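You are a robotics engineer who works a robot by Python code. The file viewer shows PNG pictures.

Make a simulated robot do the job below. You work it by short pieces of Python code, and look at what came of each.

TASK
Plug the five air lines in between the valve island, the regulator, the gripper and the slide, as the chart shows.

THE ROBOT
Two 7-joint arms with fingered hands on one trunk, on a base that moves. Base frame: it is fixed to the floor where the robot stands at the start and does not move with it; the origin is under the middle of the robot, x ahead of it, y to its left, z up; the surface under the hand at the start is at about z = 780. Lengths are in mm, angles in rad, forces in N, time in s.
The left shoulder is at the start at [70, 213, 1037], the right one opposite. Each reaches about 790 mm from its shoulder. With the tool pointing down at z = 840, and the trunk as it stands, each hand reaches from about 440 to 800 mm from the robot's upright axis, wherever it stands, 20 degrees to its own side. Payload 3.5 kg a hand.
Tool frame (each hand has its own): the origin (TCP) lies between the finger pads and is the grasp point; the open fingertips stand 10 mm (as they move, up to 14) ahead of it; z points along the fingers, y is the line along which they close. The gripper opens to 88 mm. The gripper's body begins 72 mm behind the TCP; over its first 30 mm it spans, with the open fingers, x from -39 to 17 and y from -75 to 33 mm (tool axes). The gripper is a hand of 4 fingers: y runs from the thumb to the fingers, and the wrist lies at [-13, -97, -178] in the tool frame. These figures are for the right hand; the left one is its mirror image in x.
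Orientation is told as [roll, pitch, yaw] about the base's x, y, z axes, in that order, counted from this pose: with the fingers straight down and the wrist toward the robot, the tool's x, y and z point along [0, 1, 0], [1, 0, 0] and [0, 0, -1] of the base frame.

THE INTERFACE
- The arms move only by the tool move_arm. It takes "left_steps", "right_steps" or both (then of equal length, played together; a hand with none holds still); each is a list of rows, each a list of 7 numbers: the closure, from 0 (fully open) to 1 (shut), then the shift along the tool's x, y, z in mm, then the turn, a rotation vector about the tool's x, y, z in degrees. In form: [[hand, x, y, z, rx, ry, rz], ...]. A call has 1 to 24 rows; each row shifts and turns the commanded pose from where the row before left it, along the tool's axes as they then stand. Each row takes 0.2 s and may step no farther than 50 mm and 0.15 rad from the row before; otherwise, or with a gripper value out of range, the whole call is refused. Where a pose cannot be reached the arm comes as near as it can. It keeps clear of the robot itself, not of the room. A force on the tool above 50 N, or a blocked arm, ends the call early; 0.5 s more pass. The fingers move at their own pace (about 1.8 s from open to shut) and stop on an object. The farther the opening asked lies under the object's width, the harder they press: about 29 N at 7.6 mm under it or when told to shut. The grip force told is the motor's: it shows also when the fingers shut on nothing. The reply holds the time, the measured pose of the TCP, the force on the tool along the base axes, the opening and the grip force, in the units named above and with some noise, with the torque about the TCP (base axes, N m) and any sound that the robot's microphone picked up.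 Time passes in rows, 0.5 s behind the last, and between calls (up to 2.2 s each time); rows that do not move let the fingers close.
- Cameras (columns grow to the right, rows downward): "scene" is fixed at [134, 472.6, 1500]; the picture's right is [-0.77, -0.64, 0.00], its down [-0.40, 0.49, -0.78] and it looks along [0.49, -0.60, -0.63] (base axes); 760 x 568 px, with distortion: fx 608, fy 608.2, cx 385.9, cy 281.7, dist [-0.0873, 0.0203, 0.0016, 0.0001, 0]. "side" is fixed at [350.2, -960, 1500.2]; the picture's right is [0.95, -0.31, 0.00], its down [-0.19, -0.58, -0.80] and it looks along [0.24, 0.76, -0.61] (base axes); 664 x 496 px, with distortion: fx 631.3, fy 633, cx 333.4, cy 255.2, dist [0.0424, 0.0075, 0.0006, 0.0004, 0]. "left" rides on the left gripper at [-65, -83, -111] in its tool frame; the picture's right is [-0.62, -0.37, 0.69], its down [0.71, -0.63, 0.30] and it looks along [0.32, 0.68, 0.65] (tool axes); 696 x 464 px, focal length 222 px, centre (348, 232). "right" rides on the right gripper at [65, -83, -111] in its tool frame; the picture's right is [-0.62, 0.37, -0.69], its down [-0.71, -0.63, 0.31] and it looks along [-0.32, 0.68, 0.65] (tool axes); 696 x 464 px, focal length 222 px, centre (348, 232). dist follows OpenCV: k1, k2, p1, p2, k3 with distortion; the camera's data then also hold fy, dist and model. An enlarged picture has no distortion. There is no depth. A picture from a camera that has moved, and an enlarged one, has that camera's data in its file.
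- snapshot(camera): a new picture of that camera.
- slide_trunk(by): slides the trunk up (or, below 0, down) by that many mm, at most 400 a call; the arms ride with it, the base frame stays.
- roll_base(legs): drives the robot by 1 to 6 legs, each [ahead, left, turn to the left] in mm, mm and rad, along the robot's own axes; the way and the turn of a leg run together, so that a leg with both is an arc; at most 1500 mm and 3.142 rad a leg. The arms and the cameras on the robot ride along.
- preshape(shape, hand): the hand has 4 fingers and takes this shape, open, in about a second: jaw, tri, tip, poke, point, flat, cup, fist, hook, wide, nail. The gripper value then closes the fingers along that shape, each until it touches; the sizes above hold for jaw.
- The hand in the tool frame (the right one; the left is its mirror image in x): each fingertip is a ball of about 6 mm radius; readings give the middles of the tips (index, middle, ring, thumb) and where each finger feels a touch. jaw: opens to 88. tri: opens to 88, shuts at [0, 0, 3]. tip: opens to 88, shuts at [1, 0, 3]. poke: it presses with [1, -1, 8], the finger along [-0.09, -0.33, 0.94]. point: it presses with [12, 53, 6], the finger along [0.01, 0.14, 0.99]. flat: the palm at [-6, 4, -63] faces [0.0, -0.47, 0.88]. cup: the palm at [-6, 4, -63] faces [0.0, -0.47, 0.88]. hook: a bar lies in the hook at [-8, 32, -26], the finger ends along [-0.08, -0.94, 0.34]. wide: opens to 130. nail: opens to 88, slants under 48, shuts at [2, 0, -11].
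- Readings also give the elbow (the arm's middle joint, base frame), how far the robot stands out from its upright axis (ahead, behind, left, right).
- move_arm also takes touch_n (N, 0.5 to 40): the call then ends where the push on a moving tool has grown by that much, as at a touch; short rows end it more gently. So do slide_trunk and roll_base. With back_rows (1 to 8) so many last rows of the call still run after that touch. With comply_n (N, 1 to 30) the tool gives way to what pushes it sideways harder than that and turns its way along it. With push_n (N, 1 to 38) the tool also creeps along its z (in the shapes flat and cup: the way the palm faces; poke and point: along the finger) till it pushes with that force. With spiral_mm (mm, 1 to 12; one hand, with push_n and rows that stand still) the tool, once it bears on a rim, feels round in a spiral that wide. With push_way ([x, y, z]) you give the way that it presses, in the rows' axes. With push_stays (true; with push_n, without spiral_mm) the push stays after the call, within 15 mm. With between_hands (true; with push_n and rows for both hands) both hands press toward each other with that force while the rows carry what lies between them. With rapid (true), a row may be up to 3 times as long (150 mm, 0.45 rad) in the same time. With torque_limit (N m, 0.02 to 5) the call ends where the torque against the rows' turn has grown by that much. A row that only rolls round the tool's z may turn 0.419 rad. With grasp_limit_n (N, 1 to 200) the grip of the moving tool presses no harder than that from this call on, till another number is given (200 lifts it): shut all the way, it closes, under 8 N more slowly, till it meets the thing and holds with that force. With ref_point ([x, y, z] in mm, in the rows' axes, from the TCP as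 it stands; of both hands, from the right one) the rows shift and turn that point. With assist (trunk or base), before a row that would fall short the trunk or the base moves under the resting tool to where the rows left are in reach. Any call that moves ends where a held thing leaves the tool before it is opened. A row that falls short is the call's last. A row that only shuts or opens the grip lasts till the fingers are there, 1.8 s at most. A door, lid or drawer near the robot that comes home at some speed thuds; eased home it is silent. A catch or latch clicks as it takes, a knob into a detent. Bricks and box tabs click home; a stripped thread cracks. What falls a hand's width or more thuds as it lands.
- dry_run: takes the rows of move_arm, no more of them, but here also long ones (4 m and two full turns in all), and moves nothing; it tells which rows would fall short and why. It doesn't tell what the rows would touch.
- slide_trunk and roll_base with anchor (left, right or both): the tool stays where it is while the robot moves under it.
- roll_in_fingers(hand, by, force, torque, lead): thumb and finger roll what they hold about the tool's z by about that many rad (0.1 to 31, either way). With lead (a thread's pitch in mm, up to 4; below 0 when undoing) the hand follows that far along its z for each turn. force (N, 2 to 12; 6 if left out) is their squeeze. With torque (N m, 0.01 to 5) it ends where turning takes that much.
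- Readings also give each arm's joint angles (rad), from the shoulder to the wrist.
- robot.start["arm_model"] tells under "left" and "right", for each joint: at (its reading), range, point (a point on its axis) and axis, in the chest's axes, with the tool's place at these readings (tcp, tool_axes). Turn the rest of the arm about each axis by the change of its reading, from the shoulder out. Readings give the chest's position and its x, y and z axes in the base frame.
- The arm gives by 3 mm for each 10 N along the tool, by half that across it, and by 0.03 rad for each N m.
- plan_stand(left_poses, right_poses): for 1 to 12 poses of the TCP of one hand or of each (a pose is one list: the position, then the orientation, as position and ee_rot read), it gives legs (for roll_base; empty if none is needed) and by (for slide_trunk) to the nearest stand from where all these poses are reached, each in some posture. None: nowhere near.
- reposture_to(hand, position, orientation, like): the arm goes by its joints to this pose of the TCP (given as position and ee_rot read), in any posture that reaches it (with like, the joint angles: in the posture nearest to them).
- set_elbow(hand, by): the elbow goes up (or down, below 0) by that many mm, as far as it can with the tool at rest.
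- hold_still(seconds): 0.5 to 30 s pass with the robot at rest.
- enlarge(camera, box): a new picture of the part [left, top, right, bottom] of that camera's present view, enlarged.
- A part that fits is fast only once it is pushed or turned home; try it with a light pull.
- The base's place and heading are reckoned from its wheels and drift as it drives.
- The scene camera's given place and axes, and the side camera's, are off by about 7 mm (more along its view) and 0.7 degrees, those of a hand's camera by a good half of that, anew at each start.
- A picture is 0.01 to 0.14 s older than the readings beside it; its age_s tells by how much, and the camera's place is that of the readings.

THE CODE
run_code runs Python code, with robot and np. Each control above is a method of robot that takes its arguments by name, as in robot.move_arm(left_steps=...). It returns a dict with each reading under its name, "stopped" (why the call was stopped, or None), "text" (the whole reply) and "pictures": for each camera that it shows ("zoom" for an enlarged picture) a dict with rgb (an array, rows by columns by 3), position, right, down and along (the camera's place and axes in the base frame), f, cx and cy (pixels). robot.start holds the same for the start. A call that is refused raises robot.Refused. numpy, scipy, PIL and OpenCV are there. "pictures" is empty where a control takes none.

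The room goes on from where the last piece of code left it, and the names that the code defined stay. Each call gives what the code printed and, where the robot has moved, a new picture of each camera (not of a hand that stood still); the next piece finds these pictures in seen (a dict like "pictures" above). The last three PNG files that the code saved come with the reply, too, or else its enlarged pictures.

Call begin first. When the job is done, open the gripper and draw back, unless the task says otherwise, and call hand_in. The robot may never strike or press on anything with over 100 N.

Request:
begin()

```text
The code runs in /workdir/runs/start0.
time: 0.0
left_position: [491.7, 25.3, 1120.1]
left_ee_rot: [-0.001, 0.002, -0.002]
left_wrist_force: [-0.3, -0.4, 0.9]
left_moment: [-0.01, -0.02, 0.0]
left_grip_width: 87.3
left_grasp_force: 0.1
left_shape: jaw
left_fingertips: [[-5.5, 49.4, 2.5], [8.9, 50.6, 3.1], [22.9, 49.5, 0.1], [0.0, -49.2, 1.0]]
left_joint angles: [2.852, 0.035, 0.869, 1.525, 0.922, -0.663, -0.089]
left_elbow: [171.5, 200.7, 1314.9]
right_position: [435.0, -355.5, 1099.0]
right_ee_rot: [-0.001, 0.0, -0.001]
right_wrist_force: [0.1, -0.7, 0.4]
right_moment: [-0.03, 0.0, -0.03]
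right_grip_width: 87.6
right_grasp_force: 0.2
right_shape: jaw
right_fingertips: [[4.6, 49.9, 1.8], [-9.3, 49.9, 2.9], [-23.0, 49.9, -0.2], [0.4, -49.9, 0.6]]
right_joint angles: [2.964, -0.178, -0.941, 1.84, -0.925, -0.588, -0.049]
right_elbow: [138.1, -184.2, 1324.1]
trunk travel left (down, up): [-600.0, 240.0]
robot x, y, heading: [-1.8, 0.8, 0.002]
stands out: [555.0, 265.0, 279.0, 406.0]
chest position: [2.6, -0.9, 1036.5]
chest axes: [[1.0, 0.0, -0.0023], [0.0, 1.0, 0.0008], [0.0023, -0.0008, 1.0]]
at 0 s; pictures: scene, right, left, side
```

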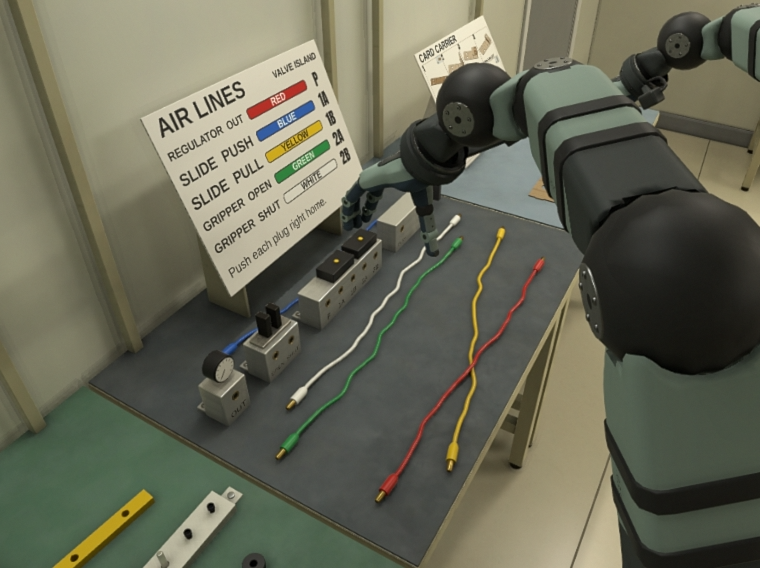

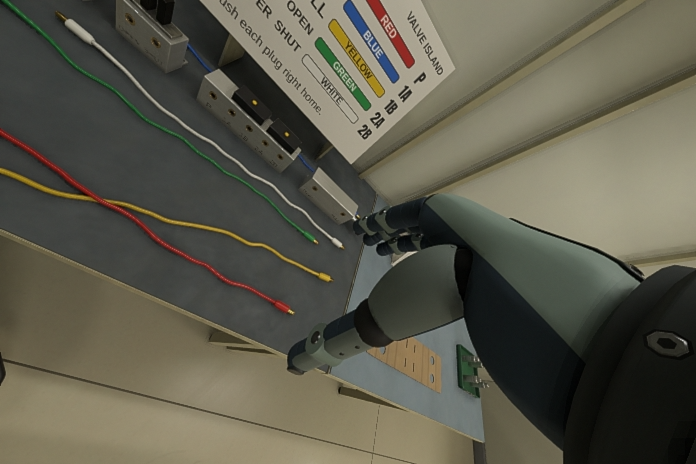

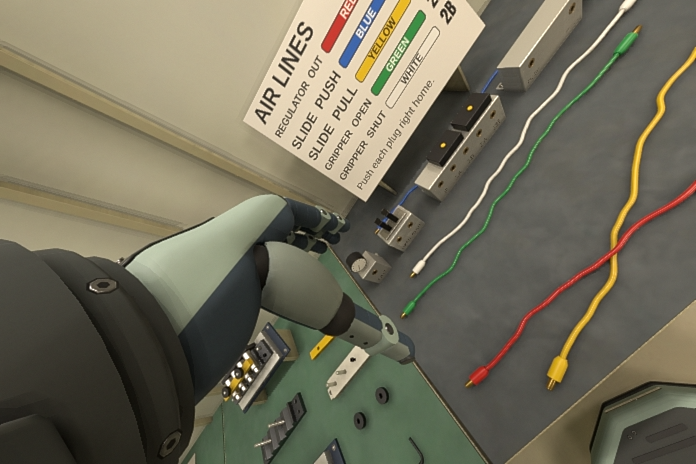

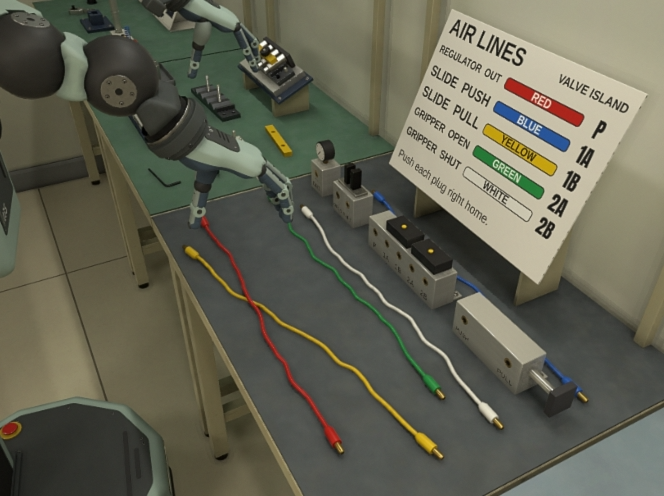

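```python
import numpy as np, cv2, json
from PIL import Image
print(robot.start.keys())
print(robot.start['arm_model'])
for k,p in robot.start['pictures'].items():
    print(k,{a:(b if a!='rgb' else b.shape) for a,b in p.items()})
r=robot.enlarge(camera='scene',box=[180,270,340,440])
Image.fromarray(r['pictures']['zoom']['rgb']).save('a.png')
print({a:(b if a!='rgb' else b.shape) for a,b in r['pictures']['zoom'].items()})
r=robot.enlarge(camera='scene',box=[280,180,440,340])
Image.fromarray(r['pictures']['zoom']['rgb']).save('b.png')
r=robot.enlarge(camera='side',box=[420,260,620,440])
Image.fromarray(r['pictures']['zoom']['rgb']).save('c.png')
```

```text
dict_keys(['stopped', 'text', 'time', 'left_position', 'left_ee_rot', 'left_wrist_force', 'left_moment', 'left_grip_width', 'left_grasp_force', 'left_shape', 'left_fingertips', 'left_joint angles', 'left_elbow', 'right_position', 'right_ee_rot', 'right_wrist_force', 'right_moment', 'right_grip_width', 'right_grasp_force', 'right_shape', 'right_fingertips', 'right_joint angles', 'right_elbow', 'trunk travel left (down, up)', 'robot x, y, heading', 'stands out', 'chest position', 'chest axes', 'pictures', 'arm_model'])
{'left': {'at': [2.85222, 0.03508, 0.86865, 1.52472, 0.92206, -0.66253, -0.08919], 'range': [[-1.15192, 2.96706], [-0.40143, 2.56563], [-2.56563, 2.56563], [0.03491, 2.51327], [-1.46608, 1.46608], [-2.00713, 2.00713], [-3.00197, 3.00197]], 'point': [[67.7, 146.2, 0.2], [67.7, 213.7, 0.1], [92.7, 216.9, 85.0], [169.3, 202.2, 278.5], [318.3, 35.7, 281.5], [388.1, 39.7, 262.8], [421.3, 39.6, 219.0]], 'axis': [[0.0, -1.0, 0.0008], [-0.9591, 0.0002, 0.2831], [-0.2829, -0.0359, -0.9585], [0.7258, 0.6453, -0.2384], [0.2538, 0.071, 0.9647], [0.071, -0.996, 0.0546], [-0.6045, 0.0006, 0.7966]], 'slides': [False, False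, False, False, False, False, False], 'tcp': [485.6, 26.9, 85.4], 'tool_axes': [[-0.0001, 1.0, -0.0008], [1.0, 0.0001, 0.0034], [0.0034, -0.0008, -1.0]]}, 'right': {'at': [2.96357, -0.17715, -0.94161, 1.83905, -0.92433, -0.58853, -0.04957], 'range': [[-1.15192, 2.96706], [-0.40143, 2.56563], [-2.56563, 2.56563], [0.03491, 2.51327], [-1.46608, 1.46608], [-2.00713, 2.00713], [-3.00197, 3.00197]], 'point': [[67.7, -144.6, 0.4], [67.7, -212.1, 0.5], [82.9, -196.4, 86.3], [135.9, -182.9, 287.5], [264.4, -364.5, 266.1], [332.7, -366.5, 242.4], [365.9, -366.6, 198.6]], 'axis': [[0.0, -1.0, 0.0008], [0.9846, -0.0001, -0.1748], [0.1721, 0.177, 0.9691], [0.7779, 0.5791, -0.2439], [-0.3261, 0.0402, -0.9445], [-0.0398, -0.9988, -0.0288], [0.6045, -0.0012, -0.7966]], 'slides': [False, False, False, False, False, False, False], 'tcp': [430.2, -354.2, 64.9], 'tool_axes': [[0.0004, 1.0, -0.0011], [1.0, -0.0004, 0.0034], [0.0034, -0.0011, -1.0]]}}
scene {'position': array([ 134. ,  472.6, 1500. ]), 'right': array([-0.7725, -0.635 ,  0.    ]), 'down': array([-0.4009,  0.4878, -0.7755]), 'along': array([ 0.4924, -0.5991, -0.6314]), 'f': 608.0, 'cx': 385.9, 'cy': 281.7, 'fy': 608.2, 'dist': array([-0.0873,  0.0203,  0.0016,  0.0001,  0.    ]), 'model': 'radial', 'age_s': 0.096, 'rgb': (568, 760, 3)}
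right {'position': array([ 352.8, -289.6, 1210.9]), 'right': array([ 0.3694, -0.6193,  0.6928]), 'down': array([-0.6293, -0.7152, -0.3038]), 'along': array([ 0.6838, -0.3237, -0.654 ]), 'f': 221.8, 'cx': 348.0, 'cy': 232.0, 'age_s': 0.046, 'rgb': (464, 696, 3)}
left {'position': array([ 406.8,  -40.3, 1229.3]), 'right': array([-0.3693, -0.6191, -0.6932]), 'down': array([-0.63  ,  0.715 , -0.3029]), 'along': array([ 0.6832,  0.3249, -0.6541]), 'f': 221.8, 'cx': 348.0, 'cy': 232.0, 'age_s': 0.027, 'rgb': (464, 696, 3)}
side {'position': array([ 350.2, -960. , 1500.2]), 'right': array([ 0.9516, -0.3074,  0.    ]), 'down': array([-0.1865, -0.5772, -0.795 ]), 'along': array([ 0.2444,  0.7565, -0.6066]), 'f': 631.3, 'cx': 333.4, 'cy': 255.2, 'fy': 633.0, 'dist': array([0.0424, 0.0075, 0.0006, 0.0004, 0.    ]), 'model': 'radial', 'age_s': 0.051, 'rgb': (496, 664, 3)}
{'position': array([ 134. ,  472.6, 1500. ]), 'right': array([-0.7725, -0.635 ,  0.    ]), 'down': array([-0.4009,  0.4878, -0.7755]), 'along': array([ 0.4924, -0.5991, -0.6314]), 'f': 2004.7, 'cx': 800.4, 'cy': 39.2, 'age_s': 0.096, 'rgb': (568, 760, 3)}
at 0 s; pictures: a.png, b.png, c.png
```

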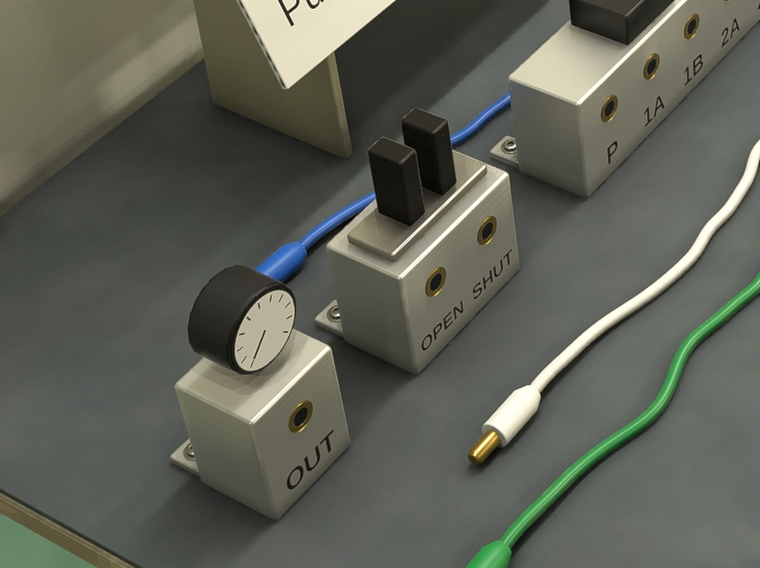

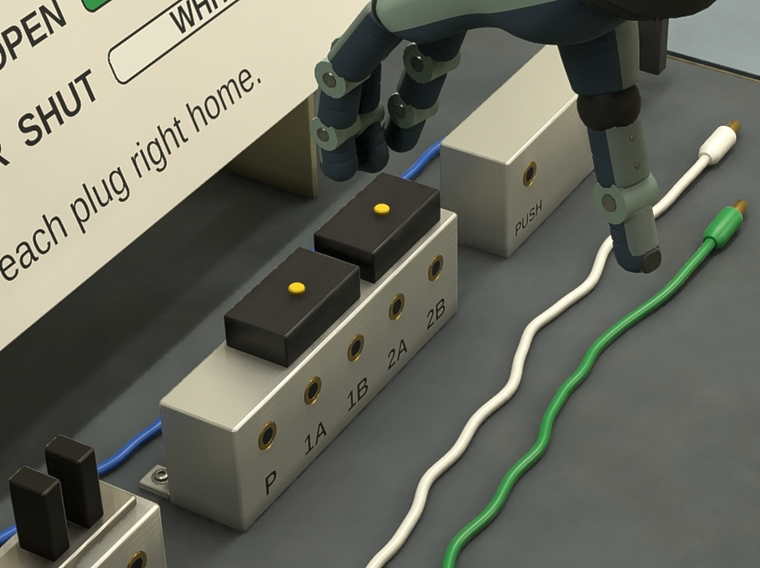

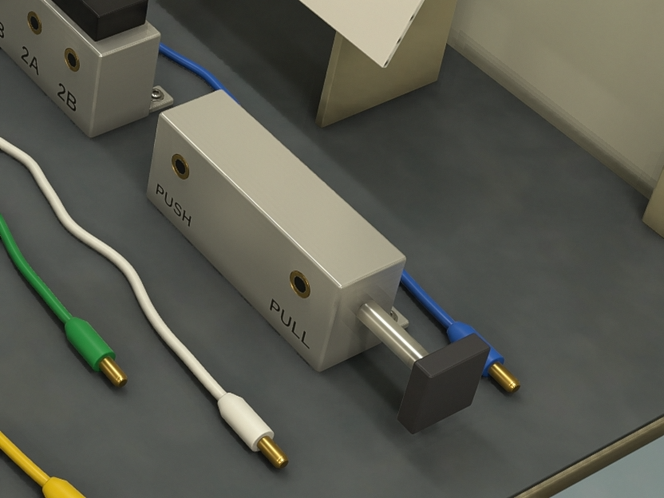

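```python
src = r'''
import numpy as np, cv2
from PIL import Image, ImageDraw
from scipy.spatial.transform import Rotation as Rot
np.set_printoptions(precision=3, suppress=True, linewidth=160)
def camR(p):
    return np.array([p['right'],p['down'],p['along']],float)
def ray(p,u,v):
    fy=p.get('fy',p['f'])
    if 'dist' in p and p['dist'] is not None:
        K=np.array([[p['f'],0,p['cx']],[0,fy,p['cy']],[0,0,1.]])
        x,y=cv2.undistortPoints(np.array([[[u,v]]],float),K,np.array(p['dist'],float))[0,0]
    else:
        x,y=(u-p['cx'])/p['f'],(v-p['cy'])/fy
    d=camR(p).T@np.array([x,y,1.]); return np.array(p['position'],float), d/np.linalg.norm(d)
def proj(p,X):
    X=np.atleast_2d(np.array(X,float)); c=(X-np.array(p['position']))@camR(p).T
    fy=p.get('fy',p['f'])
    if 'dist' in p and p['dist'] is not None:
        K=np.array([[p['f'],0,p['cx']],[0,fy,p['cy']],[0,0,1.]])
        uv=cv2.projectPoints(c,np.zeros(3),np.zeros(3),K,np.array(p['dist'],float))[0][:,0]
    else:
        uv=np.c_[p['f']*c[:,0]/c[:,2]+p['cx'],fy*c[:,1]/c[:,2]+p['cy']]
    return uv if len(uv)>1 else uv[0]
def onz(p,u,v,z):
    o,d=ray(p,u,v); return o+d*(z-o[2])/d[2]
def onx(p,u,v,x):
    o,d=ray(p,u,v); return o+d*(x-o[0])/d[0]
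def tri(*obs):
    A=np.zeros((3,3));b=np.zeros(3);rs=[]
    for p,u,v in obs:
        o,d=ray(p,u,v);M=np.eye(3)-np.outer(d,d);A+=M;b+=M@o;rs.append((o,M))
    X=np.linalg.solve(A,b)
    return X,[round(float(np.linalg.norm(M@(X-o))),1) for o,M in rs]
R0=np.array([[0,1,0],[1,0,0],[0,0,-1.]]).T
def rpy2R(r): return Rot.from_euler('xyz',r).as_matrix()@R0
def R2rpy(R): return Rot.from_matrix(R@R0.T).as_euler('xyz')
def save(p,name,scale=1):
    im=Image.fromarray(p['rgb'] if isinstance(p,dict) else p)
    if scale!=1: im=im.resize((int(im.width*scale),int(im.height*scale)),Image.LANCZOS)
    im.save(name)
'''
open('h.py','w').write(src); exec(src)
S0=robot.start['pictures']
def zoom(cam,box,name=None):
    p=robot.enlarge(camera=cam,box=[int(b) for b in box])['pictures']['zoom']
    if name: save(p,name)
    return p
z1=zoom('scene',[130,30,390,300],'a.png')
z2=zoom('side',[290,130,470,320],'b.png')
z3=zoom('side',[170,180,340,300],'c.png')
```

```text
at 0 s; pictures: a.png, b.png, c.png
```

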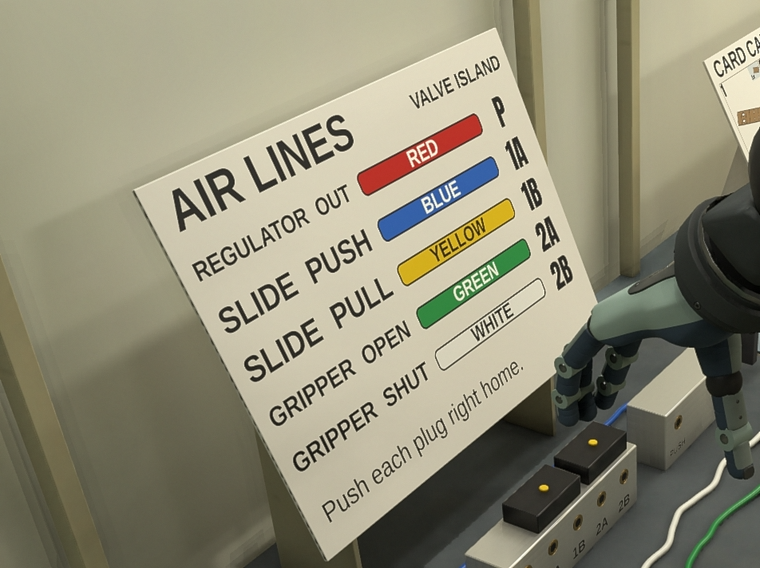

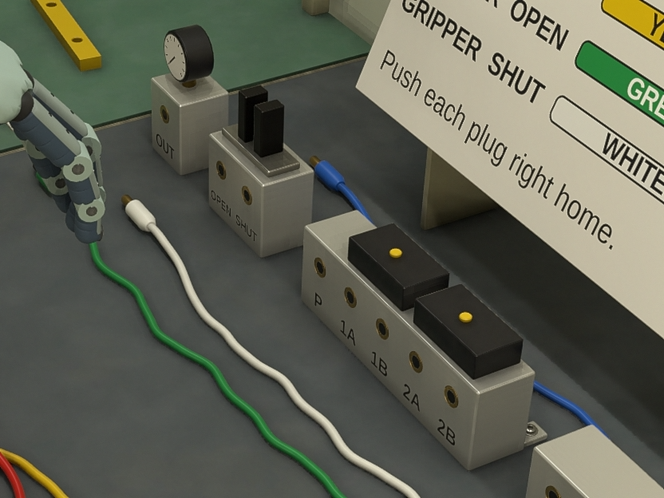

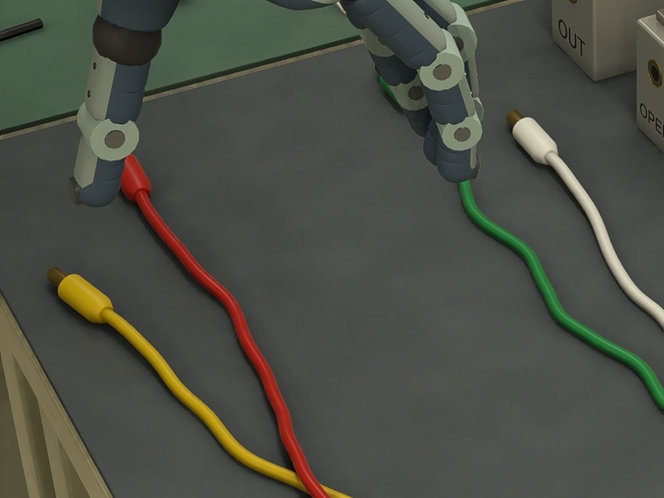

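```python
za=zoom('scene',[180,270,340,440]); zb=zoom('scene',[280,180,440,340]); zc=zoom('side',[420,260,620,440])
obs={'OUT':[(za,300,416),(z2,165,114)],'OPEN':[(za,436,282),(z2,221,169)],'SHUT':[(za,487,230),(z2,247,195)],
'P':[(zb,267,435),(z2,320,267)],'1A':[(zb,313,390),(z2,350,297)],'1B':[(zb,355,347),(z2,382,328)],'2A':[(zb,396,307),(z2,416,362)],'2B':[(zb,435,268),(z2,451,396)],
'PUSH':[(zb,530,174),(zc,180,166)],
'wL tip':[(za,474,459),(z2,126,199)],'wR tip':[(zb,738,122),(zc,282,464)],'gR tip':[(zb,744,203),(zc,122,383)],
'vbase':[(zb,458,311),(z2,470,469)],'vbase2':[(zb,243,531),(z2,302,297)],'vtop':[(zb,235,432),(z2,306,226)]}
for k,o in obs.items(): print(k,*tri(*o))
print(onx(zc,301,284,675))
sc=S0['scene'];sd=S0['side']
for n,u,v in [('redL',380,499),('yelL',449,470),('grnL',279,459),('redR',543,258),('yelR',502,229),('corner',90,383),('corner',420,567),('chart',232,296),('chartfoot',245,317)]:
    print(n,onz(sc,u,v,785))
for n,u,v in [('redR',340,451),('yelR',441,458),('bluR',586,400),('bluL',377,193),('corner',150,216),('chartfoot',516,305),('chartfoot',415,217)]:
    print(n,onz(sd,u,v,785))
print(tri((sc,232,296),(sd,389,164)),tri((sc,141,119),(sd,452,9)),tri((sc,315,40),(sd,646,94)))
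```

```text
OUT [672.893 166.819 820.315] [4.4, 4.4]
OPEN [688.923  73.129 819.697] [5.4, 5.4]
SHUT [696.359  33.274 818.908] [5.5, 5.5]
P [714.811 -70.573 817.879] [6.2, 6.2]
1A [ 721.516 -110.267  817.453] [6.6, 6.6]
1B [ 728.861 -149.491  817.057] [6.8, 6.8]
2A [ 736.167 -189.334  815.829] [7.2, 7.2]
2B [ 743.039 -228.672  815.761] [7.6, 7.6]
PUSH [ 761.283 -333.142  814.607] [8.5, 8.5]
wL tip [624.003 115.126 780.24 ] [4.7, 4.7]
wR tip [ 733.127 -506.603  774.886] [9.1, 9.1]
gR tip [ 680.389 -434.914  774.865] [8.6, 8.6]
vbase [ 748.578 -252.562  770.773] [9.1, 9.1]
vbase2 [711.517 -45.678 774.557] [6.8, 6.8]
vtop [711.948 -47.016 837.798] [6.7, 6.7]
[ 675.    -567.38   993.763]
redL [412.917 145.381 785.   ]
yelL [368.554  52.322 785.   ]
grnL [559.65 187.23 785.  ]
redR [ 499.709 -459.466  785.   ]
yelR [ 614.827 -495.305  785.   ]
corner [891.773 285.052 785.   ]
corner [317.541 185.128 785.   ]
chart [881.966   3.779 785.   ]
chartfoot [819.825  25.752 785.   ]
redR [ 515.563 -476.464  785.   ]
yelR [ 638.2   -526.814  785.   ]
bluR [ 876.805 -501.73   785.   ]
bluL [794.593 111.714 785.   ]
corner [325.044 170.417 785.   ]
chartfoot [ 888.991 -294.062  785.   ]
chartfoot [834.8     2.225 785.   ]
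(array([793.233,  62.298, 877.042]), [5.3, 5.3]) (array([ 904.32 ,   79.824, 1156.229]), [6.6, 6.6]) (array([ 974.86 , -335.281, 1152.674]), [10.2, 10.2])
at 0 s; pictures: 008_zoom.png, 009_zoom.png, 010_zoom.png
```

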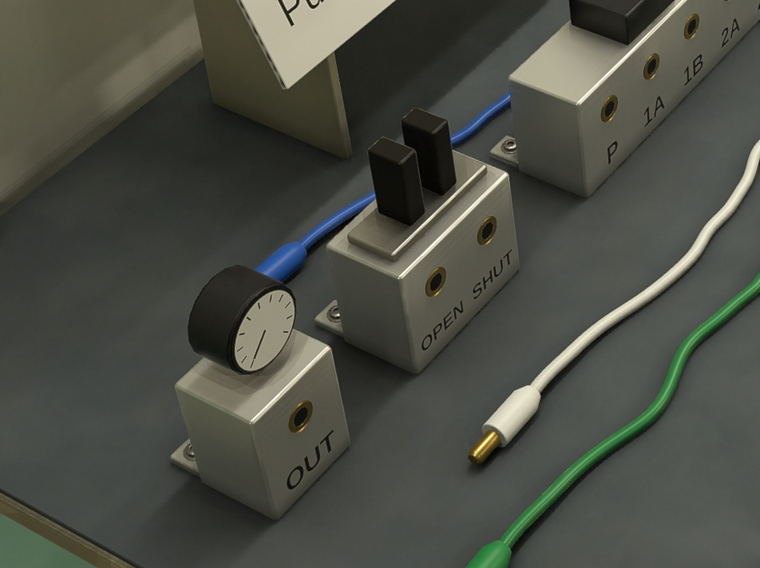

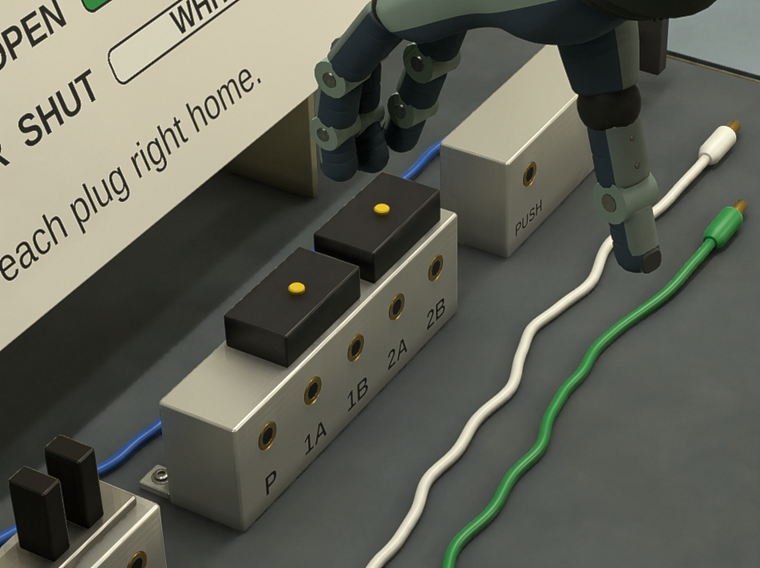

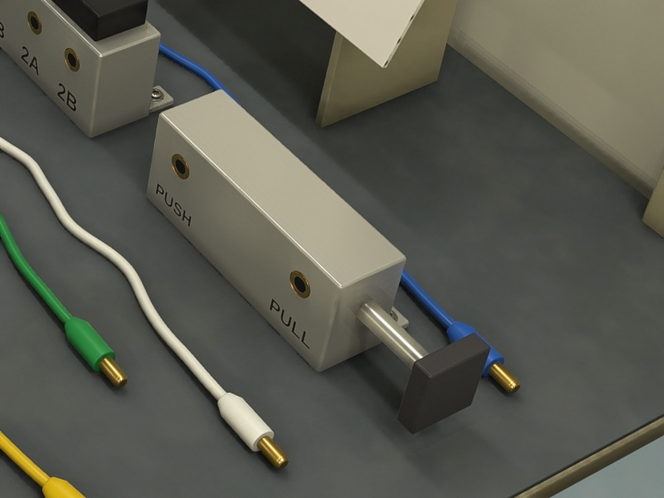

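```python
for sh in ['tri','tip']:
    r=robot.preshape(shape=sh,hand='right'); print(sh,r['right_fingertips'],r['right_grip_width'])
    for c in [0.6,0.8]:
        r=robot.move_arm(right_steps=[[c,0,0,0,0,0,0]]); print(c,r['right_fingertips'],r['right_grip_width'],r['right_position'],r['right_ee_rot'],r['pictures']['right']['position'])
    zoom('side',[120,90,340,260],sh+'.png')
    if sh=='tri': save(r['pictures']['right'],'trih.png')
print(r['text'])
```

```text
tri [[6.7, 48.7, 1.8], [-6.7, 50.1, 3.2], [-21.2, -6.1, -44.4], [0.4, -49.9, 0.6]] 86.6
Traceback (most recent call last):
  File "code4", line 4, in <module>
    r=robot.move_arm(right_steps=[[c,0,0,0,0,0,0]]); print(c,r['right_fingertips'],r['right_grip_width'],r['right_position'],r['right_ee_rot'],r['pictures']['right']['position'])
                                                                                                                                               ~~~~~~~~~~~~~^^^^^^^^^
KeyError: 'right'
at 3 s; pictures: scene, right, side
```

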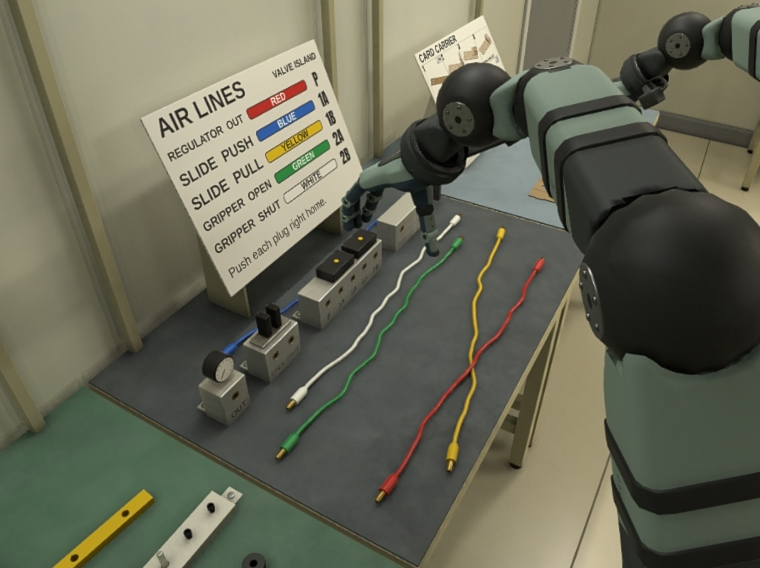

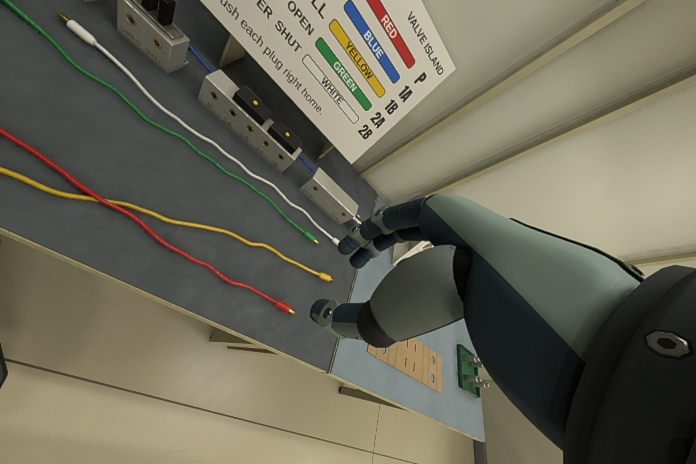

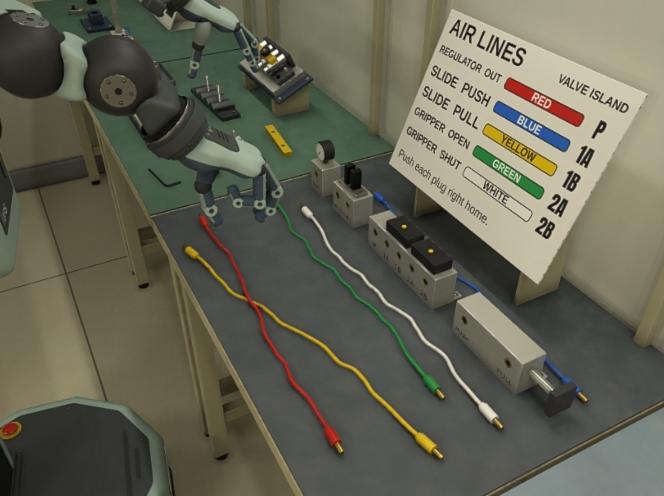

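```python
print(r['text'])
r=robot.move_arm(right_steps=[[0.82,0,0,0,0,0,0]]); print(r['right_fingertips'],r['right_grip_width'])
zoom('side',[150,110,320,250],'a.png')
zoom('right',[270,180,470,380],'b.png')
P=[]
for i in range(6):
    s=robot.snapshot(camera='right'); 
    print(s.get('right_position'),s.get('right_ee_rot'),s['pictures']['right']['position'],s['pictures']['right']['along'])
print(s.keys())
```

```text
time: 3.4
left_position: [491.4, 25.3, 1120.0]
left_ee_rot: [0.001, 0.002, -0.002]
left_wrist_force: [-0.1, -1.0, 0.2]
left_mean force: [-0.04, 0.09, -0.12]
left_moment: [0.01, 0.01, 0.02]
left_grip_width: 87.3
left_grasp_force: 0.0
left_shape: jaw
left_fingertips: [[-5.5, 49.4, 2.5], [8.9, 50.6, 3.1], [22.9, 49.5, 0.1], [0.0, -49.2, 1.0]]
left_joint angles: [2.852, 0.035, 0.869, 1.524, 0.923, -0.663, -0.089]
left_elbow: [171.5, 200.7, 1314.9]
right_position: [434.5, -355.1, 1099.0]
right_ee_rot: [0.001, 0.0, -0.001]
right_wrist_force: [0.1, -0.1, 1.1]
right_mean force: [-0.03, -0.05, -0.05]
right_moment: [0.0, -0.03, -0.02]
right_grip_width: 34.8
right_grasp_force: 0.0
right_shape: tri
right_fingertips: [[7.1, 23.6, 2.8], [-7.3, 23.1, 3.4], [-20.5, -6.6, -46.0], [0.5, -24.8, 2.0]]
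right_joint angles: [2.967, -0.18, -0.942, 1.841, -0.925, -0.592, -0.049]
right_elbow: [140.1, -185.0, 1325.4]
right joints allow a turn about the tool's z of: [0.349, -1.222]
trunk travel left (down, up): [-600.0, 240.0]
robot x, y, heading: [-1.8, 0.8, 0.002]
stands out: [554.0, 265.0, 279.0, 405.0]
chest position: [2.6, -0.9, 1036.5]
chest axes: [[1.0, 0.0, -0.0022], [0.0, 1.0, 0.0008], [0.0022, -0.0008, 1.0]]
[[6.6, 13.2, 4.5], [-6.9, 14.0, 2.9], [-20.5, -6.6, -46.0], [0.0, -14.4, 3.5]] 13.6
None None [ 352.  -289.4 1211.3] [ 0.683 -0.323 -0.655]
None None [ 352.  -289.4 1211.3] [ 0.683 -0.323 -0.655]
None None [ 352.  -289.4 1211.3] [ 0.683 -0.323 -0.655]
None None [ 352.  -289.4 1211.3] [ 0.683 -0.323 -0.655]
None None [ 352.  -289.4 1211.3] [ 0.683 -0.323 -0.655]
None None [ 352.  -289.4 1211.3] [ 0.683 -0.323 -0.655]
dict_keys(['stopped', 'text', 'taken', 'pictures'])
at 5 s; pictures: scene, right, side, a.png, b.png
```

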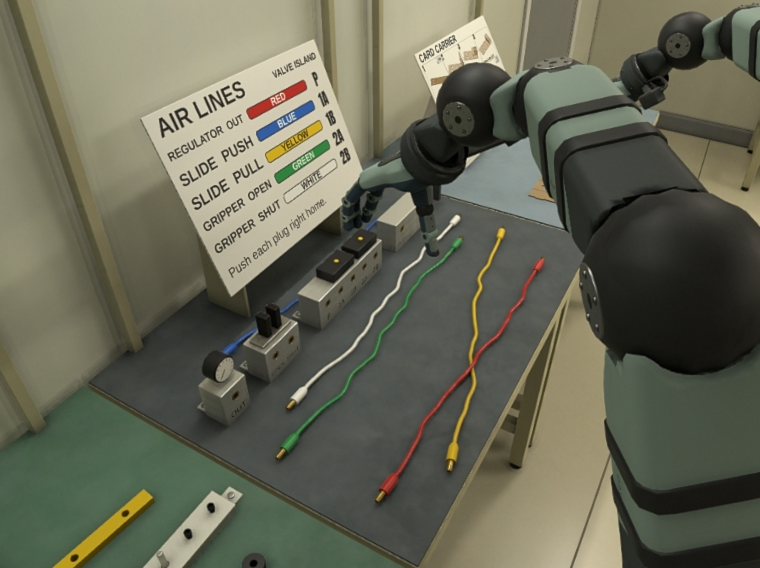

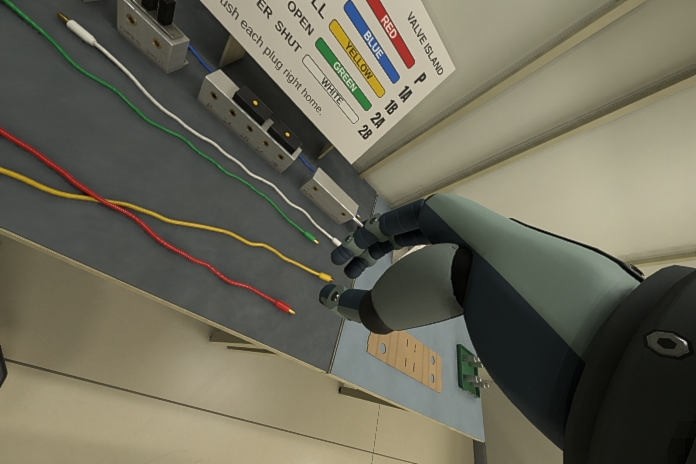

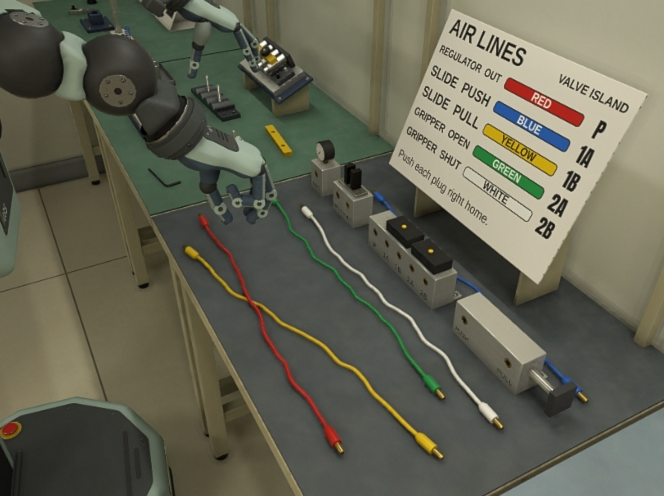

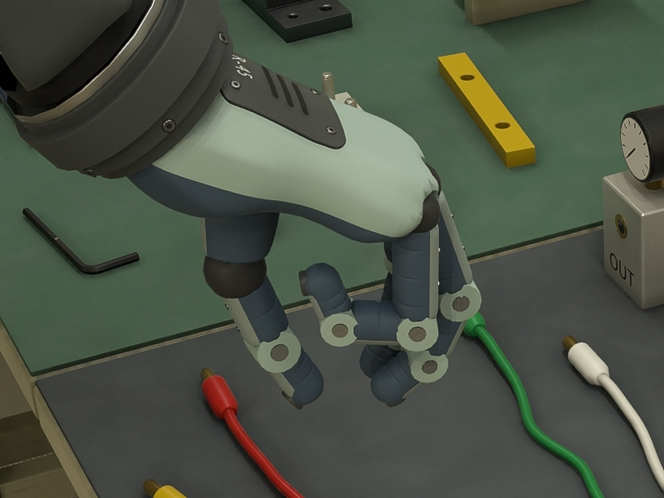

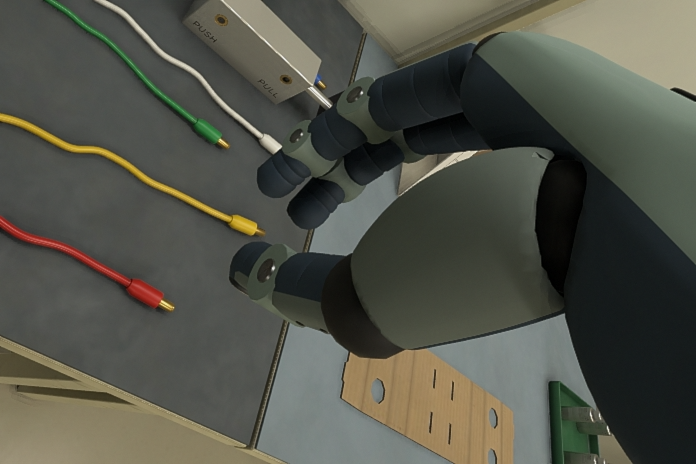

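```python
src2 = r'''
from scipy.optimize import least_squares
AM=robot.start['arm_model']
def fk(hand,q,chest=(2.6,-0.9,1036.5),CR=np.eye(3),pts=False):
    m=AM[hand]; R=np.eye(3); t=np.zeros(3); P=[]
    for a,p,q0,qi in zip(m['axis'],m['point'],m['at'],q):
        a=np.array(a);a=a/np.linalg.norm(a);p=np.array(p)
        P.append(CR@(R@p+t)+chest)
        Ri=Rot.from_rotvec(a*(qi-q0)).as_matrix(); ti=p-Ri@p
        t=R@ti+t; R=R@Ri
    pos=CR@(R@np.array(m['tcp'])+t)+chest; Rt=CR@R@np.array(m['tool_axes']).T
    return (pos,Rt,P) if pts else (pos,Rt)
def ik(hand,pos,R,q0=None,chest=(2.6,-0.9,1036.5),CR=np.eye(3),w=3):
    rg=np.array(AM[hand]['range']); mid=rg.mean(1); half=(rg[:,1]-rg[:,0])/2
    q0=np.clip(np.array(AM[hand]['at'] if q0 is None else q0),rg[:,0]+1e-3,rg[:,1]-1e-3)
    def f(q):
        p,Rt=fk(hand,q,chest,CR)
        return np.r_[p-pos,300*Rot.from_matrix(Rt@R.T).as_rotvec(),w*((q-mid)/half)**4]
    s=least_squares(f,q0,bounds=(rg[:,0],rg[:,1]),max_nfev=80)
    e=f(s.x); return s.x,np.linalg.norm(e[:6]),np.min(np.minimum(s.x-rg[:,0],rg[:,1]-s.x))
def Rnose(hand,yaw,tilt=0):
    # plug nose points to heading yaw (deg); hand leans back from the nose by tilt (deg)
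    n=np.array([np.cos(np.radians(yaw)),np.sin(np.radians(yaw)),0]); d=np.array([0,0,-1.]); a=np.radians(tilt)
    z=d*np.cos(a)+n*np.sin(a); xn=n*np.cos(a)-d*np.sin(a)
    x=-xn if hand=='right' else xn
    return np.c_[x,np.cross(z,x),z]
'''
open('h2.py','w').write(src2); exec(src2)
print(fk('right',r['right_joint angles']),r['right_position'])
for ch in [1036,1136,1236]:
  print('chest',ch)
  for name,hand,pos,yaw in [('2B','right',(710,-235,820),10),('P','right',(682,-76,820),10),('PULL','right',(745,-435,820),10),('SHUT','left',(663,27,820),10),('OUT','left',(640,160,820),10),('wR','right',(725,-480,785),-75),('wL','left',(630,85,785),100),('yL','left',(372,25,785),100),('rR','right',(505,-440,785),-80)]:
    out=[]
    for tilt in [0,20,35]:
        q,e,m=ik(hand,np.array(pos),Rnose(hand,yaw,tilt),chest=np.array([2.6,-.9,ch]))
        out.append('%d: e%.1f m%.2f'%(tilt,e,m))
        if tilt==20: q20=q
    print(name,out,q20)
```

```text
(array([ 431.794, -354.134, 1102.068]), array([[-0.   ,  1.   ,  0.002],
       [ 1.   ,  0.   , -0.002],
       [-0.002,  0.002, -1.   ]])) [434.7, -355.1, 1099.2]
chest 1036
2B ['0: e73.1 m0.16', '20: e25.8 m0.16', '35: e0.1 m0.40'] [ 1.569  0.269  0.723  0.2   -0.001 -1.336 -2.135]
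P ['0: e42.9 m0.16', '20: e0.0 m0.49', '35: e0.0 m0.59'] [ 1.691  0.112  0.613  0.525 -0.173 -1.041 -1.781]
PULL ['0: e150.1 m0.16', '20: e108.4 m0.16', '35: e82.2 m0.16'] [ 1.579  0.531  0.699  0.197 -0.    -1.366 -2.35 ]
SHUT ['0: e3.5 m0.19', '20: e0.0 m0.57', '35: e0.0 m0.62'] [ 1.865  0.167  0.798  1.038  0.229 -0.476 -1.72 ]
OUT ['0: e0.0 m0.69', '20: e0.0 m0.75', '35: e0.0 m0.74'] [ 2.057  0.353  0.34   1.266 -0.225 -0.509 -1.593]
wR ['0: e45.8 m0.16', '20: e12.5 m0.17', '35: e0.0 m0.51'] [ 1.525  0.444  0.268  0.202  0.    -0.624 -0.925]
wL ['0: e0.0 m0.51', '20: e0.1 m0.20', '35: e0.1 m0.24'] [ 1.834 -0.199  0.769  0.95   1.151  0.015 -0.321]
yL ['0: e0.1 m0.19', '20: e0.2 m0.00', '35: e35.1 m0.00'] [ 2.197 -0.401  1.034  2.03   1.343 -0.052  0.757]
rR ['0: e0.0 m0.68', '20: e0.0 m0.60', '35: e0.0 m0.53'] [ 2.261  0.199 -0.614  1.872 -0.48   0.315 -0.684]
chest 1136
2B ['0: e83.7 m0.16', '20: e38.6 m0.16', '35: e10.7 m0.17'] [ 1.401  0.265  0.775  0.198 -0.001 -1.194 -2.245]
P ['0: e54.3 m0.16', '20: e6.2 m0.18', '35: e0.0 m0.53'] [ 1.4    0.014  0.736  0.21  -0.003 -1.067 -2.049]
PULL ['0: e159.1 m0.16', '20: e119.9 m0.16', '35: e96.7 m0.16'] [ 1.414  0.522  0.774  0.197 -0.    -1.238 -2.441]
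SHUT ['0: e15.9 m0.17', '20: e0.0 m0.52', '35: e0.0 m0.56'] [ 1.637  0.114  0.749  0.891  0.114 -0.415 -1.768]
OUT ['0: e0.0 m0.49', '20: e0.0 m0.70', '35: e0.0 m0.68'] [ 1.804  0.301  0.286  1.123 -0.358 -0.405 -1.597]
wR ['0: e63.3 m0.16', '20: e32.2 m0.16', '35: e15.3 m0.17'] [ 1.339  0.439  0.406  0.198  0.    -0.444 -1.004]
wL ['0: e0.0 m0.56', '20: e0.1 m0.34', '35: e0.0 m0.28'] [ 1.318 -0.055  1.619  0.661  1.122  0.884 -0.978]
yL ['0: e0.1 m0.11', '20: e7.9 m0.00', '35: e50.1 m0.00'] [ 1.767 -0.401  0.895  1.837  1.466  0.241  0.741]
rR ['0: e0.0 m0.84', '20: e0.0 m0.78', '35: e0.0 m0.70'] [ 2.023  0.411 -0.364  1.729 -0.329  0.445 -0.788]
chest 1236
2B ['0: e106.4 m0.16', '20: e64.7 m0.16', '35: e40.8 m0.16'] [ 1.241  0.254  0.838  0.197 -0.001 -1.039 -2.358]
P ['0: e78.4 m0.16', '20: e33.8 m0.16', '35: e7.2 m0.17'] [ 1.231  0.012  0.785  0.199 -0.001 -0.911 -2.181]
PULL ['0: e179.2 m0.16', '20: e143.1 m0.16', '35: e123.3 m0.16'] [ 1.257  0.503  0.854  0.197 -0.    -1.099 -2.531]
SHUT ['0: e41.9 m0.16', '20: e0.2 m0.33', '35: e0.0 m0.47'] [ 1.275 -0.053  0.684  0.362 -0.015 -0.561 -1.783]
OUT ['0: e19.6 m0.17', '20: e0.0 m0.65', '35: e0.0 m0.64'] [ 1.46   0.248  0.33   0.776 -0.424 -0.423 -1.603]
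wR ['0: e94.5 m0.16', '20: e66.8 m0.16', '35: e54.2 m0.16'] [ 1.166  0.427  0.587  0.197  0.    -0.274 -1.132]
wL ['0: e0.0 m0.50', '20: e10.2 m0.00', '35: e17.4 m0.11'] [ 1.199 -0.401  0.149  0.306  0.801 -0.207 -0.164]
yL ['0: e0.1 m0.19', '20: e5.6 m0.00', '35: e49.4 m0.00'] [ 1.382 -0.401  0.763  1.491  1.466  0.488  0.602]
rR ['0: e0.0 m1.07', '20: e0.0 m1.04', '35: e0.0 m0.99'] [ 1.684  0.64   0.017  1.466 -0.206  0.467 -0.986]
at 5 s; pictures: none, as the robot has not moved
```

```python
th=np.radians(10); nv=np.array([np.cos(th),np.sin(th),0]); tv=np.array([-np.sin(th),np.cos(th),0])
def nt(p): return np.array([p@nv,p@tv,p[2]])
for n,p,u,v,z in [('leg',sd,222,457,0),('leg',sd,143,286,0),('leg',sd,100,183,0),('leg',sc,516,466,0),('edge',sd,150,216,778),('edge',sd,303,494,778),('edge',sc,420,567,778),('edge',sc,583,260,778),('redge',sd,510,494,778),('redge',sd,663,405,778),('back',sc,90,383,778)]:
    X=onz(p,u,v,z); print(n,X,nt(X))
zoom('side',[0,200,330,496],'a.png')
zoom('scene',[420,240,760,568],'b.png')
zoom('left',[500,330,696,464],'c.png')
```

```text
leg [382.23  136.653  -0.   ] [400.152  68.204  -0.   ]
leg [232.578 949.111   0.   ] [393.856 894.305   0.   ]
leg [ 105.551 1756.262    0.   ] [ 408.919 1711.252    0.   ]
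leg [ 483.753 -541.101   -0.   ] [ 382.443 -616.883   -0.   ]
edge [324.797 181.481 778.   ] [351.377 122.323 778.   ]
edge [ 453.158 -516.885  778.   ] [ 356.518 -587.722  778.   ]
edge [319.338 182.314 778.   ] [346.145 124.092 778.   ]
edge [ 438.13  -514.092  778.   ] [ 342.203 -582.362  778.   ]
redge [ 700.521 -595.523  778.   ] [ 586.467 -708.12   778.   ]
redge [ 979.841 -536.847  778.   ] [ 871.732 -698.838  778.   ]
back [899.192 283.216 778.   ] [934.711 122.77  778.   ]
at 5 s; pictures: a.png, b.png, c.png
```

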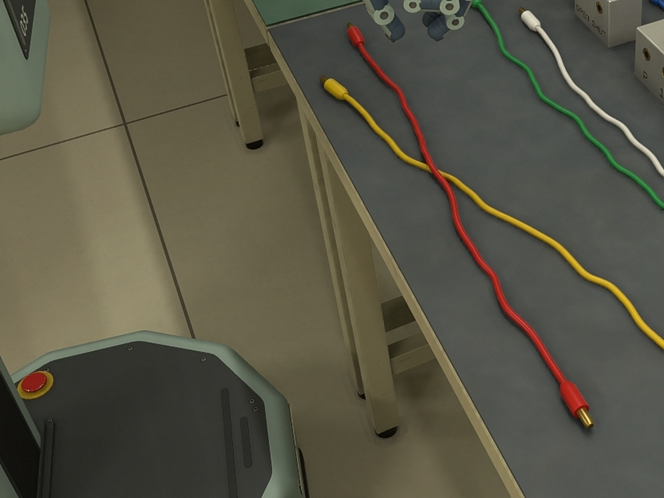

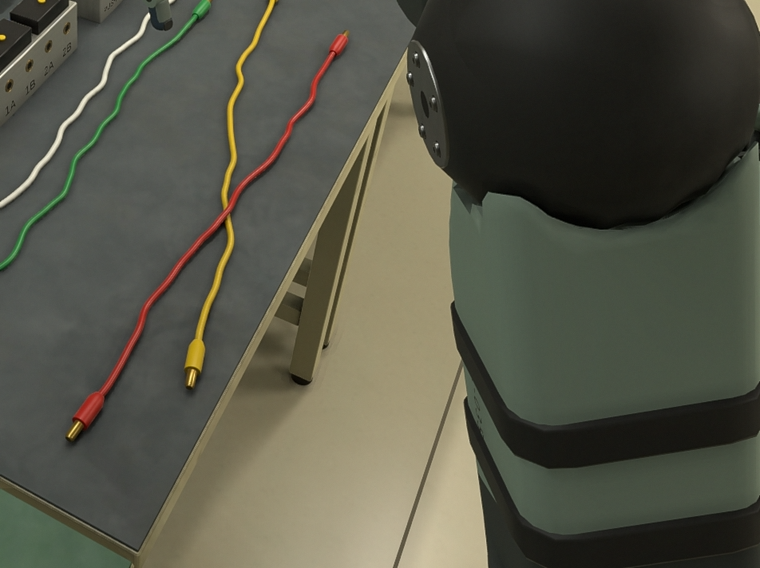

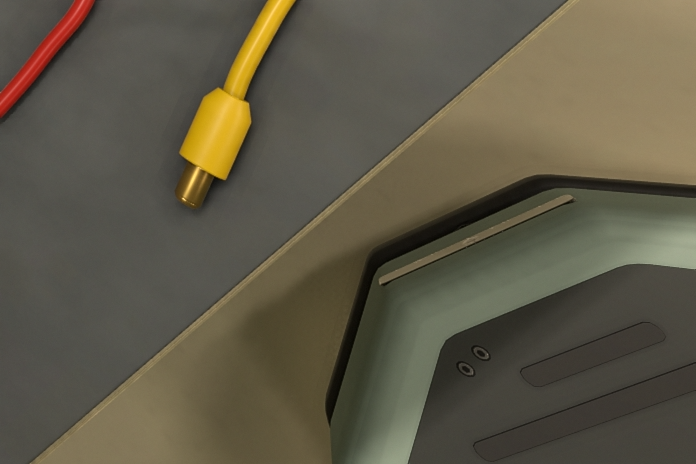

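```python
T=[('2B','right',(660,-355,820),0),('1A','right',(660,-235,820),0),('1A','left',(660,-235,820),0),('P','left',(660,-195,820),0),('PULL','right',(660,-560,820),0),('SHUT','left',(660,-88,820),0),('OUT','left',(660,47,820),0),('wR','right',(634,-600,785),-85),('wL','left',(635,-20,785),90),('yL','left',(372,-35,785),95),('rL','left',(430,45,785),100),('rR','right',(418,-520,785),-90),('bR','right',(776,-620,785),-90)]
for n0 in [80,130]:
  for ch in [1036,1136,1236]:
    print(n0,ch,end=': ')
    for name,hand,pos,yaw in T:
        out=[]
        for tilt in [0,15]:
            q,e,m=ik(hand,np.array(pos),Rnose(hand,yaw,tilt),chest=np.array([n0,-280,ch]))
            out.append('%.1f'%m if e<1 else 'X%d'%e)
        print(name+hand[0],'/'.join(out),end=' | ')
    print()
```

```text
80 1036: 2Br 0.6/0.7 | 1Ar 0.4/0.6 | 1Al 0.6/0.7 | Pl 0.7/0.8 | PULLr 0.8/0.8 | SHUTl 0.8/0.8 | OUTl 0.6/0.8 | wRr 0.7/0.7 | wLl 0.7/0.7 | yLl X79/X77 | rLl X10/X19 | rRr X40/X43 | bRr 0.8/0.8 | 
80 1136: 2Br 0.6/0.7 | 1Ar 0.4/0.5 | 1Al 0.6/0.6 | Pl 0.6/0.7 | PULLr 0.6/0.8 | SHUTl 0.7/0.7 | OUTl 0.5/0.7 | wRr 0.9/0.8 | wLl 0.8/0.8 | yLl X19/X16 | rLl 0.2/0.1 | rRr 0.0/0.0 | bRr 0.6/0.6 | 
80 1236: 2Br 0.5/0.6 | 1Ar X5/0.4 | 1Al 0.5/0.6 | Pl 0.5/0.6 | PULLr X6/0.7 | SHUTl 0.5/0.7 | OUTl X18/0.5 | wRr 1.0/0.9 | wLl 0.9/0.8 | yLl 0.3/0.1 | rLl 0.4/0.4 | rRr 0.4/0.4 | bRr X20/X13 | 
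130 1036: 2Br 0.7/0.8 | 1Ar 0.6/0.7 | 1Al 0.7/0.8 | Pl 0.8/0.8 | PULLr 0.8/0.7 | SHUTl 0.8/0.7 | OUTl 0.8/0.7 | wRr 0.5/0.5 | wLl 0.5/0.5 | yLl X115/X116 | rLl X44/X59 | rRr X79/X84 | bRr 1.0/0.8 | 
130 1136: 2Br 0.7/0.7 | 1Ar 0.5/0.6 | 1Al 0.7/0.7 | Pl 0.7/0.7 | PULLr 0.8/0.7 | SHUTl 0.8/0.7 | OUTl 0.8/0.7 | wRr 0.7/0.6 | wLl 0.6/0.6 | yLl X43/X47 | rLl 0.0/X2 | rRr X19/X21 | bRr 0.9/0.9 | 
130 1236: 2Br 0.6/0.6 | 1Ar 0.4/0.5 | 1Al 0.6/0.6 | Pl 0.6/0.6 | PULLr 0.7/0.7 | SHUTl 0.7/0.7 | OUTl 0.6/0.7 | wRr 0.9/0.9 | wLl 0.9/0.8 | yLl 0.2/X19 | rLl 0.3/0.3 | rRr 0.3/0.3 | bRr 0.7/0.7 |
at 5 s; pictures: none, as the robot has not moved
```

```python
src3 = r'''
ST={}
LOG=[]
def upd(r):
    if 'left_position' in r: ST.clear(); ST.update({k:v for k,v in r.items() if k!='pictures'}); LOG.append(dict(ST))
    return r
def pose(hand): return np.array(ST[hand+'_position'],float), rpy2R(ST[hand+'_ee_rot'])
GR={'left':0.0,'right':0.82}
def brief(hand,tag=''):
    s=ST
    print(tag,hand,'pos',s[hand+'_position'],'rpy',np.degrees(s[hand+'_ee_rot']).round(1),'F',s.get(hand+'_mean force',s[hand+'_wrist_force']),'w',s[hand+'_grip_width'],'gf',s[hand+'_grasp_force'],'stop',s['stopped'],[l for l in s['text'].split('\n') if any(k in l.lower() for k in ['sound','click','short','thud','touch','heard','spiral','slid'])])
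def mkrows(p0,R0_,wps,g,step=30,astep=0.12):
    rows=[];p,R=p0,R0_
    for (p1,R1) in wps:
        p1=np.array(p1,float); R1=R if R1 is None else R1
        rv=Rot.from_matrix(R.T@R1).as_rotvec()
        n=max(1,int(np.ceil(max(np.linalg.norm(p1-p)/step,np.linalg.norm(rv)/astep))))
        dp=(p1-p)/n
        for i in range(n):
            rows.append([g]+list(map(float,R.T@dp))+list(map(float,np.degrees(rv/n))))
            R=R@Rot.from_rotvec(rv/n).as_matrix(); p=p+dp
    return rows
def run(hand,rows,**kw):
    for i in range(0,len(rows),24):
        r=upd(robot.move_arm(**{hand+'_steps':rows[i:i+24]},**kw))
        if r['stopped']: print('STOPPED',r['stopped']); break
    GR[hand]=rows[-1][0]
    return r
def path(hand,wps,g=None,step=30,astep=0.12,**kw):
    p,R=pose(hand); g=GR[hand] if g is None else g
    return run(hand,mkrows(p,R,wps,g,step,astep),**kw)
def goto(hand,pos,R=None,**kw): return path(hand,[(pos,R)],**kw)
def rel(hand,d,**kw):
    p,R=pose(hand); return path(hand,[(p+np.array(d,float),None)],**kw)
def grip(hand,g,**kw): return run(hand,[[g,0,0,0,0,0,0]],**kw)
def still(t=0.5): return upd(robot.hold_still(seconds=t))
def dry(hand,wps):
    p,R=pose(hand); rows=mkrows(p,R,wps,GR[hand],step=100,astep=0.4)
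    return robot.dry_run(**{hand+'_steps':rows})['text']
def snap(cam,name=None):
    p=robot.snapshot(camera=cam)['pictures'][cam]
    if name: save(p,name)
    return p
def zoomat(cam,X,half=40,name=None,p=None):
    p=p or snap(cam); u,v=proj(p,X); H,W=p['rgb'].shape[:2]; hw=half*W/H
    u=np.clip(u,hw,W-hw); v=np.clip(v,half,H-half)
    return zoom(cam,[round(u-hw),round(v-half),round(u+hw),round(v+half)],name)
'''
open('h3.py','w').write(src3); exec(src3)
r=upd(robot.slide_trunk(by=70))
r=upd(robot.roll_base(legs=[[0,0,0.1725],[0,-280,0],[90,0,0]]))
print(r['text'])
```

```text
time: 10.6
left_position: [618.3, -150.7, 1190.4]
left_ee_rot: [0.002, 0.003, 0.172]
left_wrist_force: [0.0, -0.6, 0.6]
left_moment: [-0.04, 0.01, -0.02]
left_grip_width: 87.3
left_grasp_force: 0.0
left_shape: jaw
left_fingertips: [[-5.5, 49.4, 2.5], [8.9, 50.6, 3.1], [22.9, 49.5, 0.1], [0.0, -49.2, 1.0]]
left_joint angles: [2.854, 0.035, 0.871, 1.518, 0.929, -0.668, -0.096]
left_elbow: [276.1, -33.6, 1384.5]
right_position: [628.0, -534.7, 1170.6]
right_ee_rot: [0.001, 0.001, 0.174]
right_wrist_force: [-0.3, 0.0, -0.4]
right_moment: [0.04, 0.0, 0.01]
right_grip_width: 14.0
right_grasp_force: 0.1
right_shape: tri
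right_fingertips: [[8.3, 13.2, 3.1], [-6.9, 14.0, 2.9], [-20.5, -6.6, -46.0], [0.0, -14.4, 3.5]]
right_joint angles: [2.967, -0.182, -0.948, 1.836, -0.935, -0.595, -0.042]
right_elbow: [306.6, -415.3, 1392.2]
trunk travel left (down, up): [-668.0, 172.0]
robot x, y, heading: [141.8, -259.9, 0.18]
stands out: [554.0, 265.0, 279.0, 405.0]
chest position: [142.3, -260.7, 1106.1]
chest axes: [[0.9851, 0.1718, -0.0022], [-0.1718, 0.9851, 0.0007], [0.0023, -0.0003, 1.0]]
at 11 s; pictures: scene, right, left, side
```

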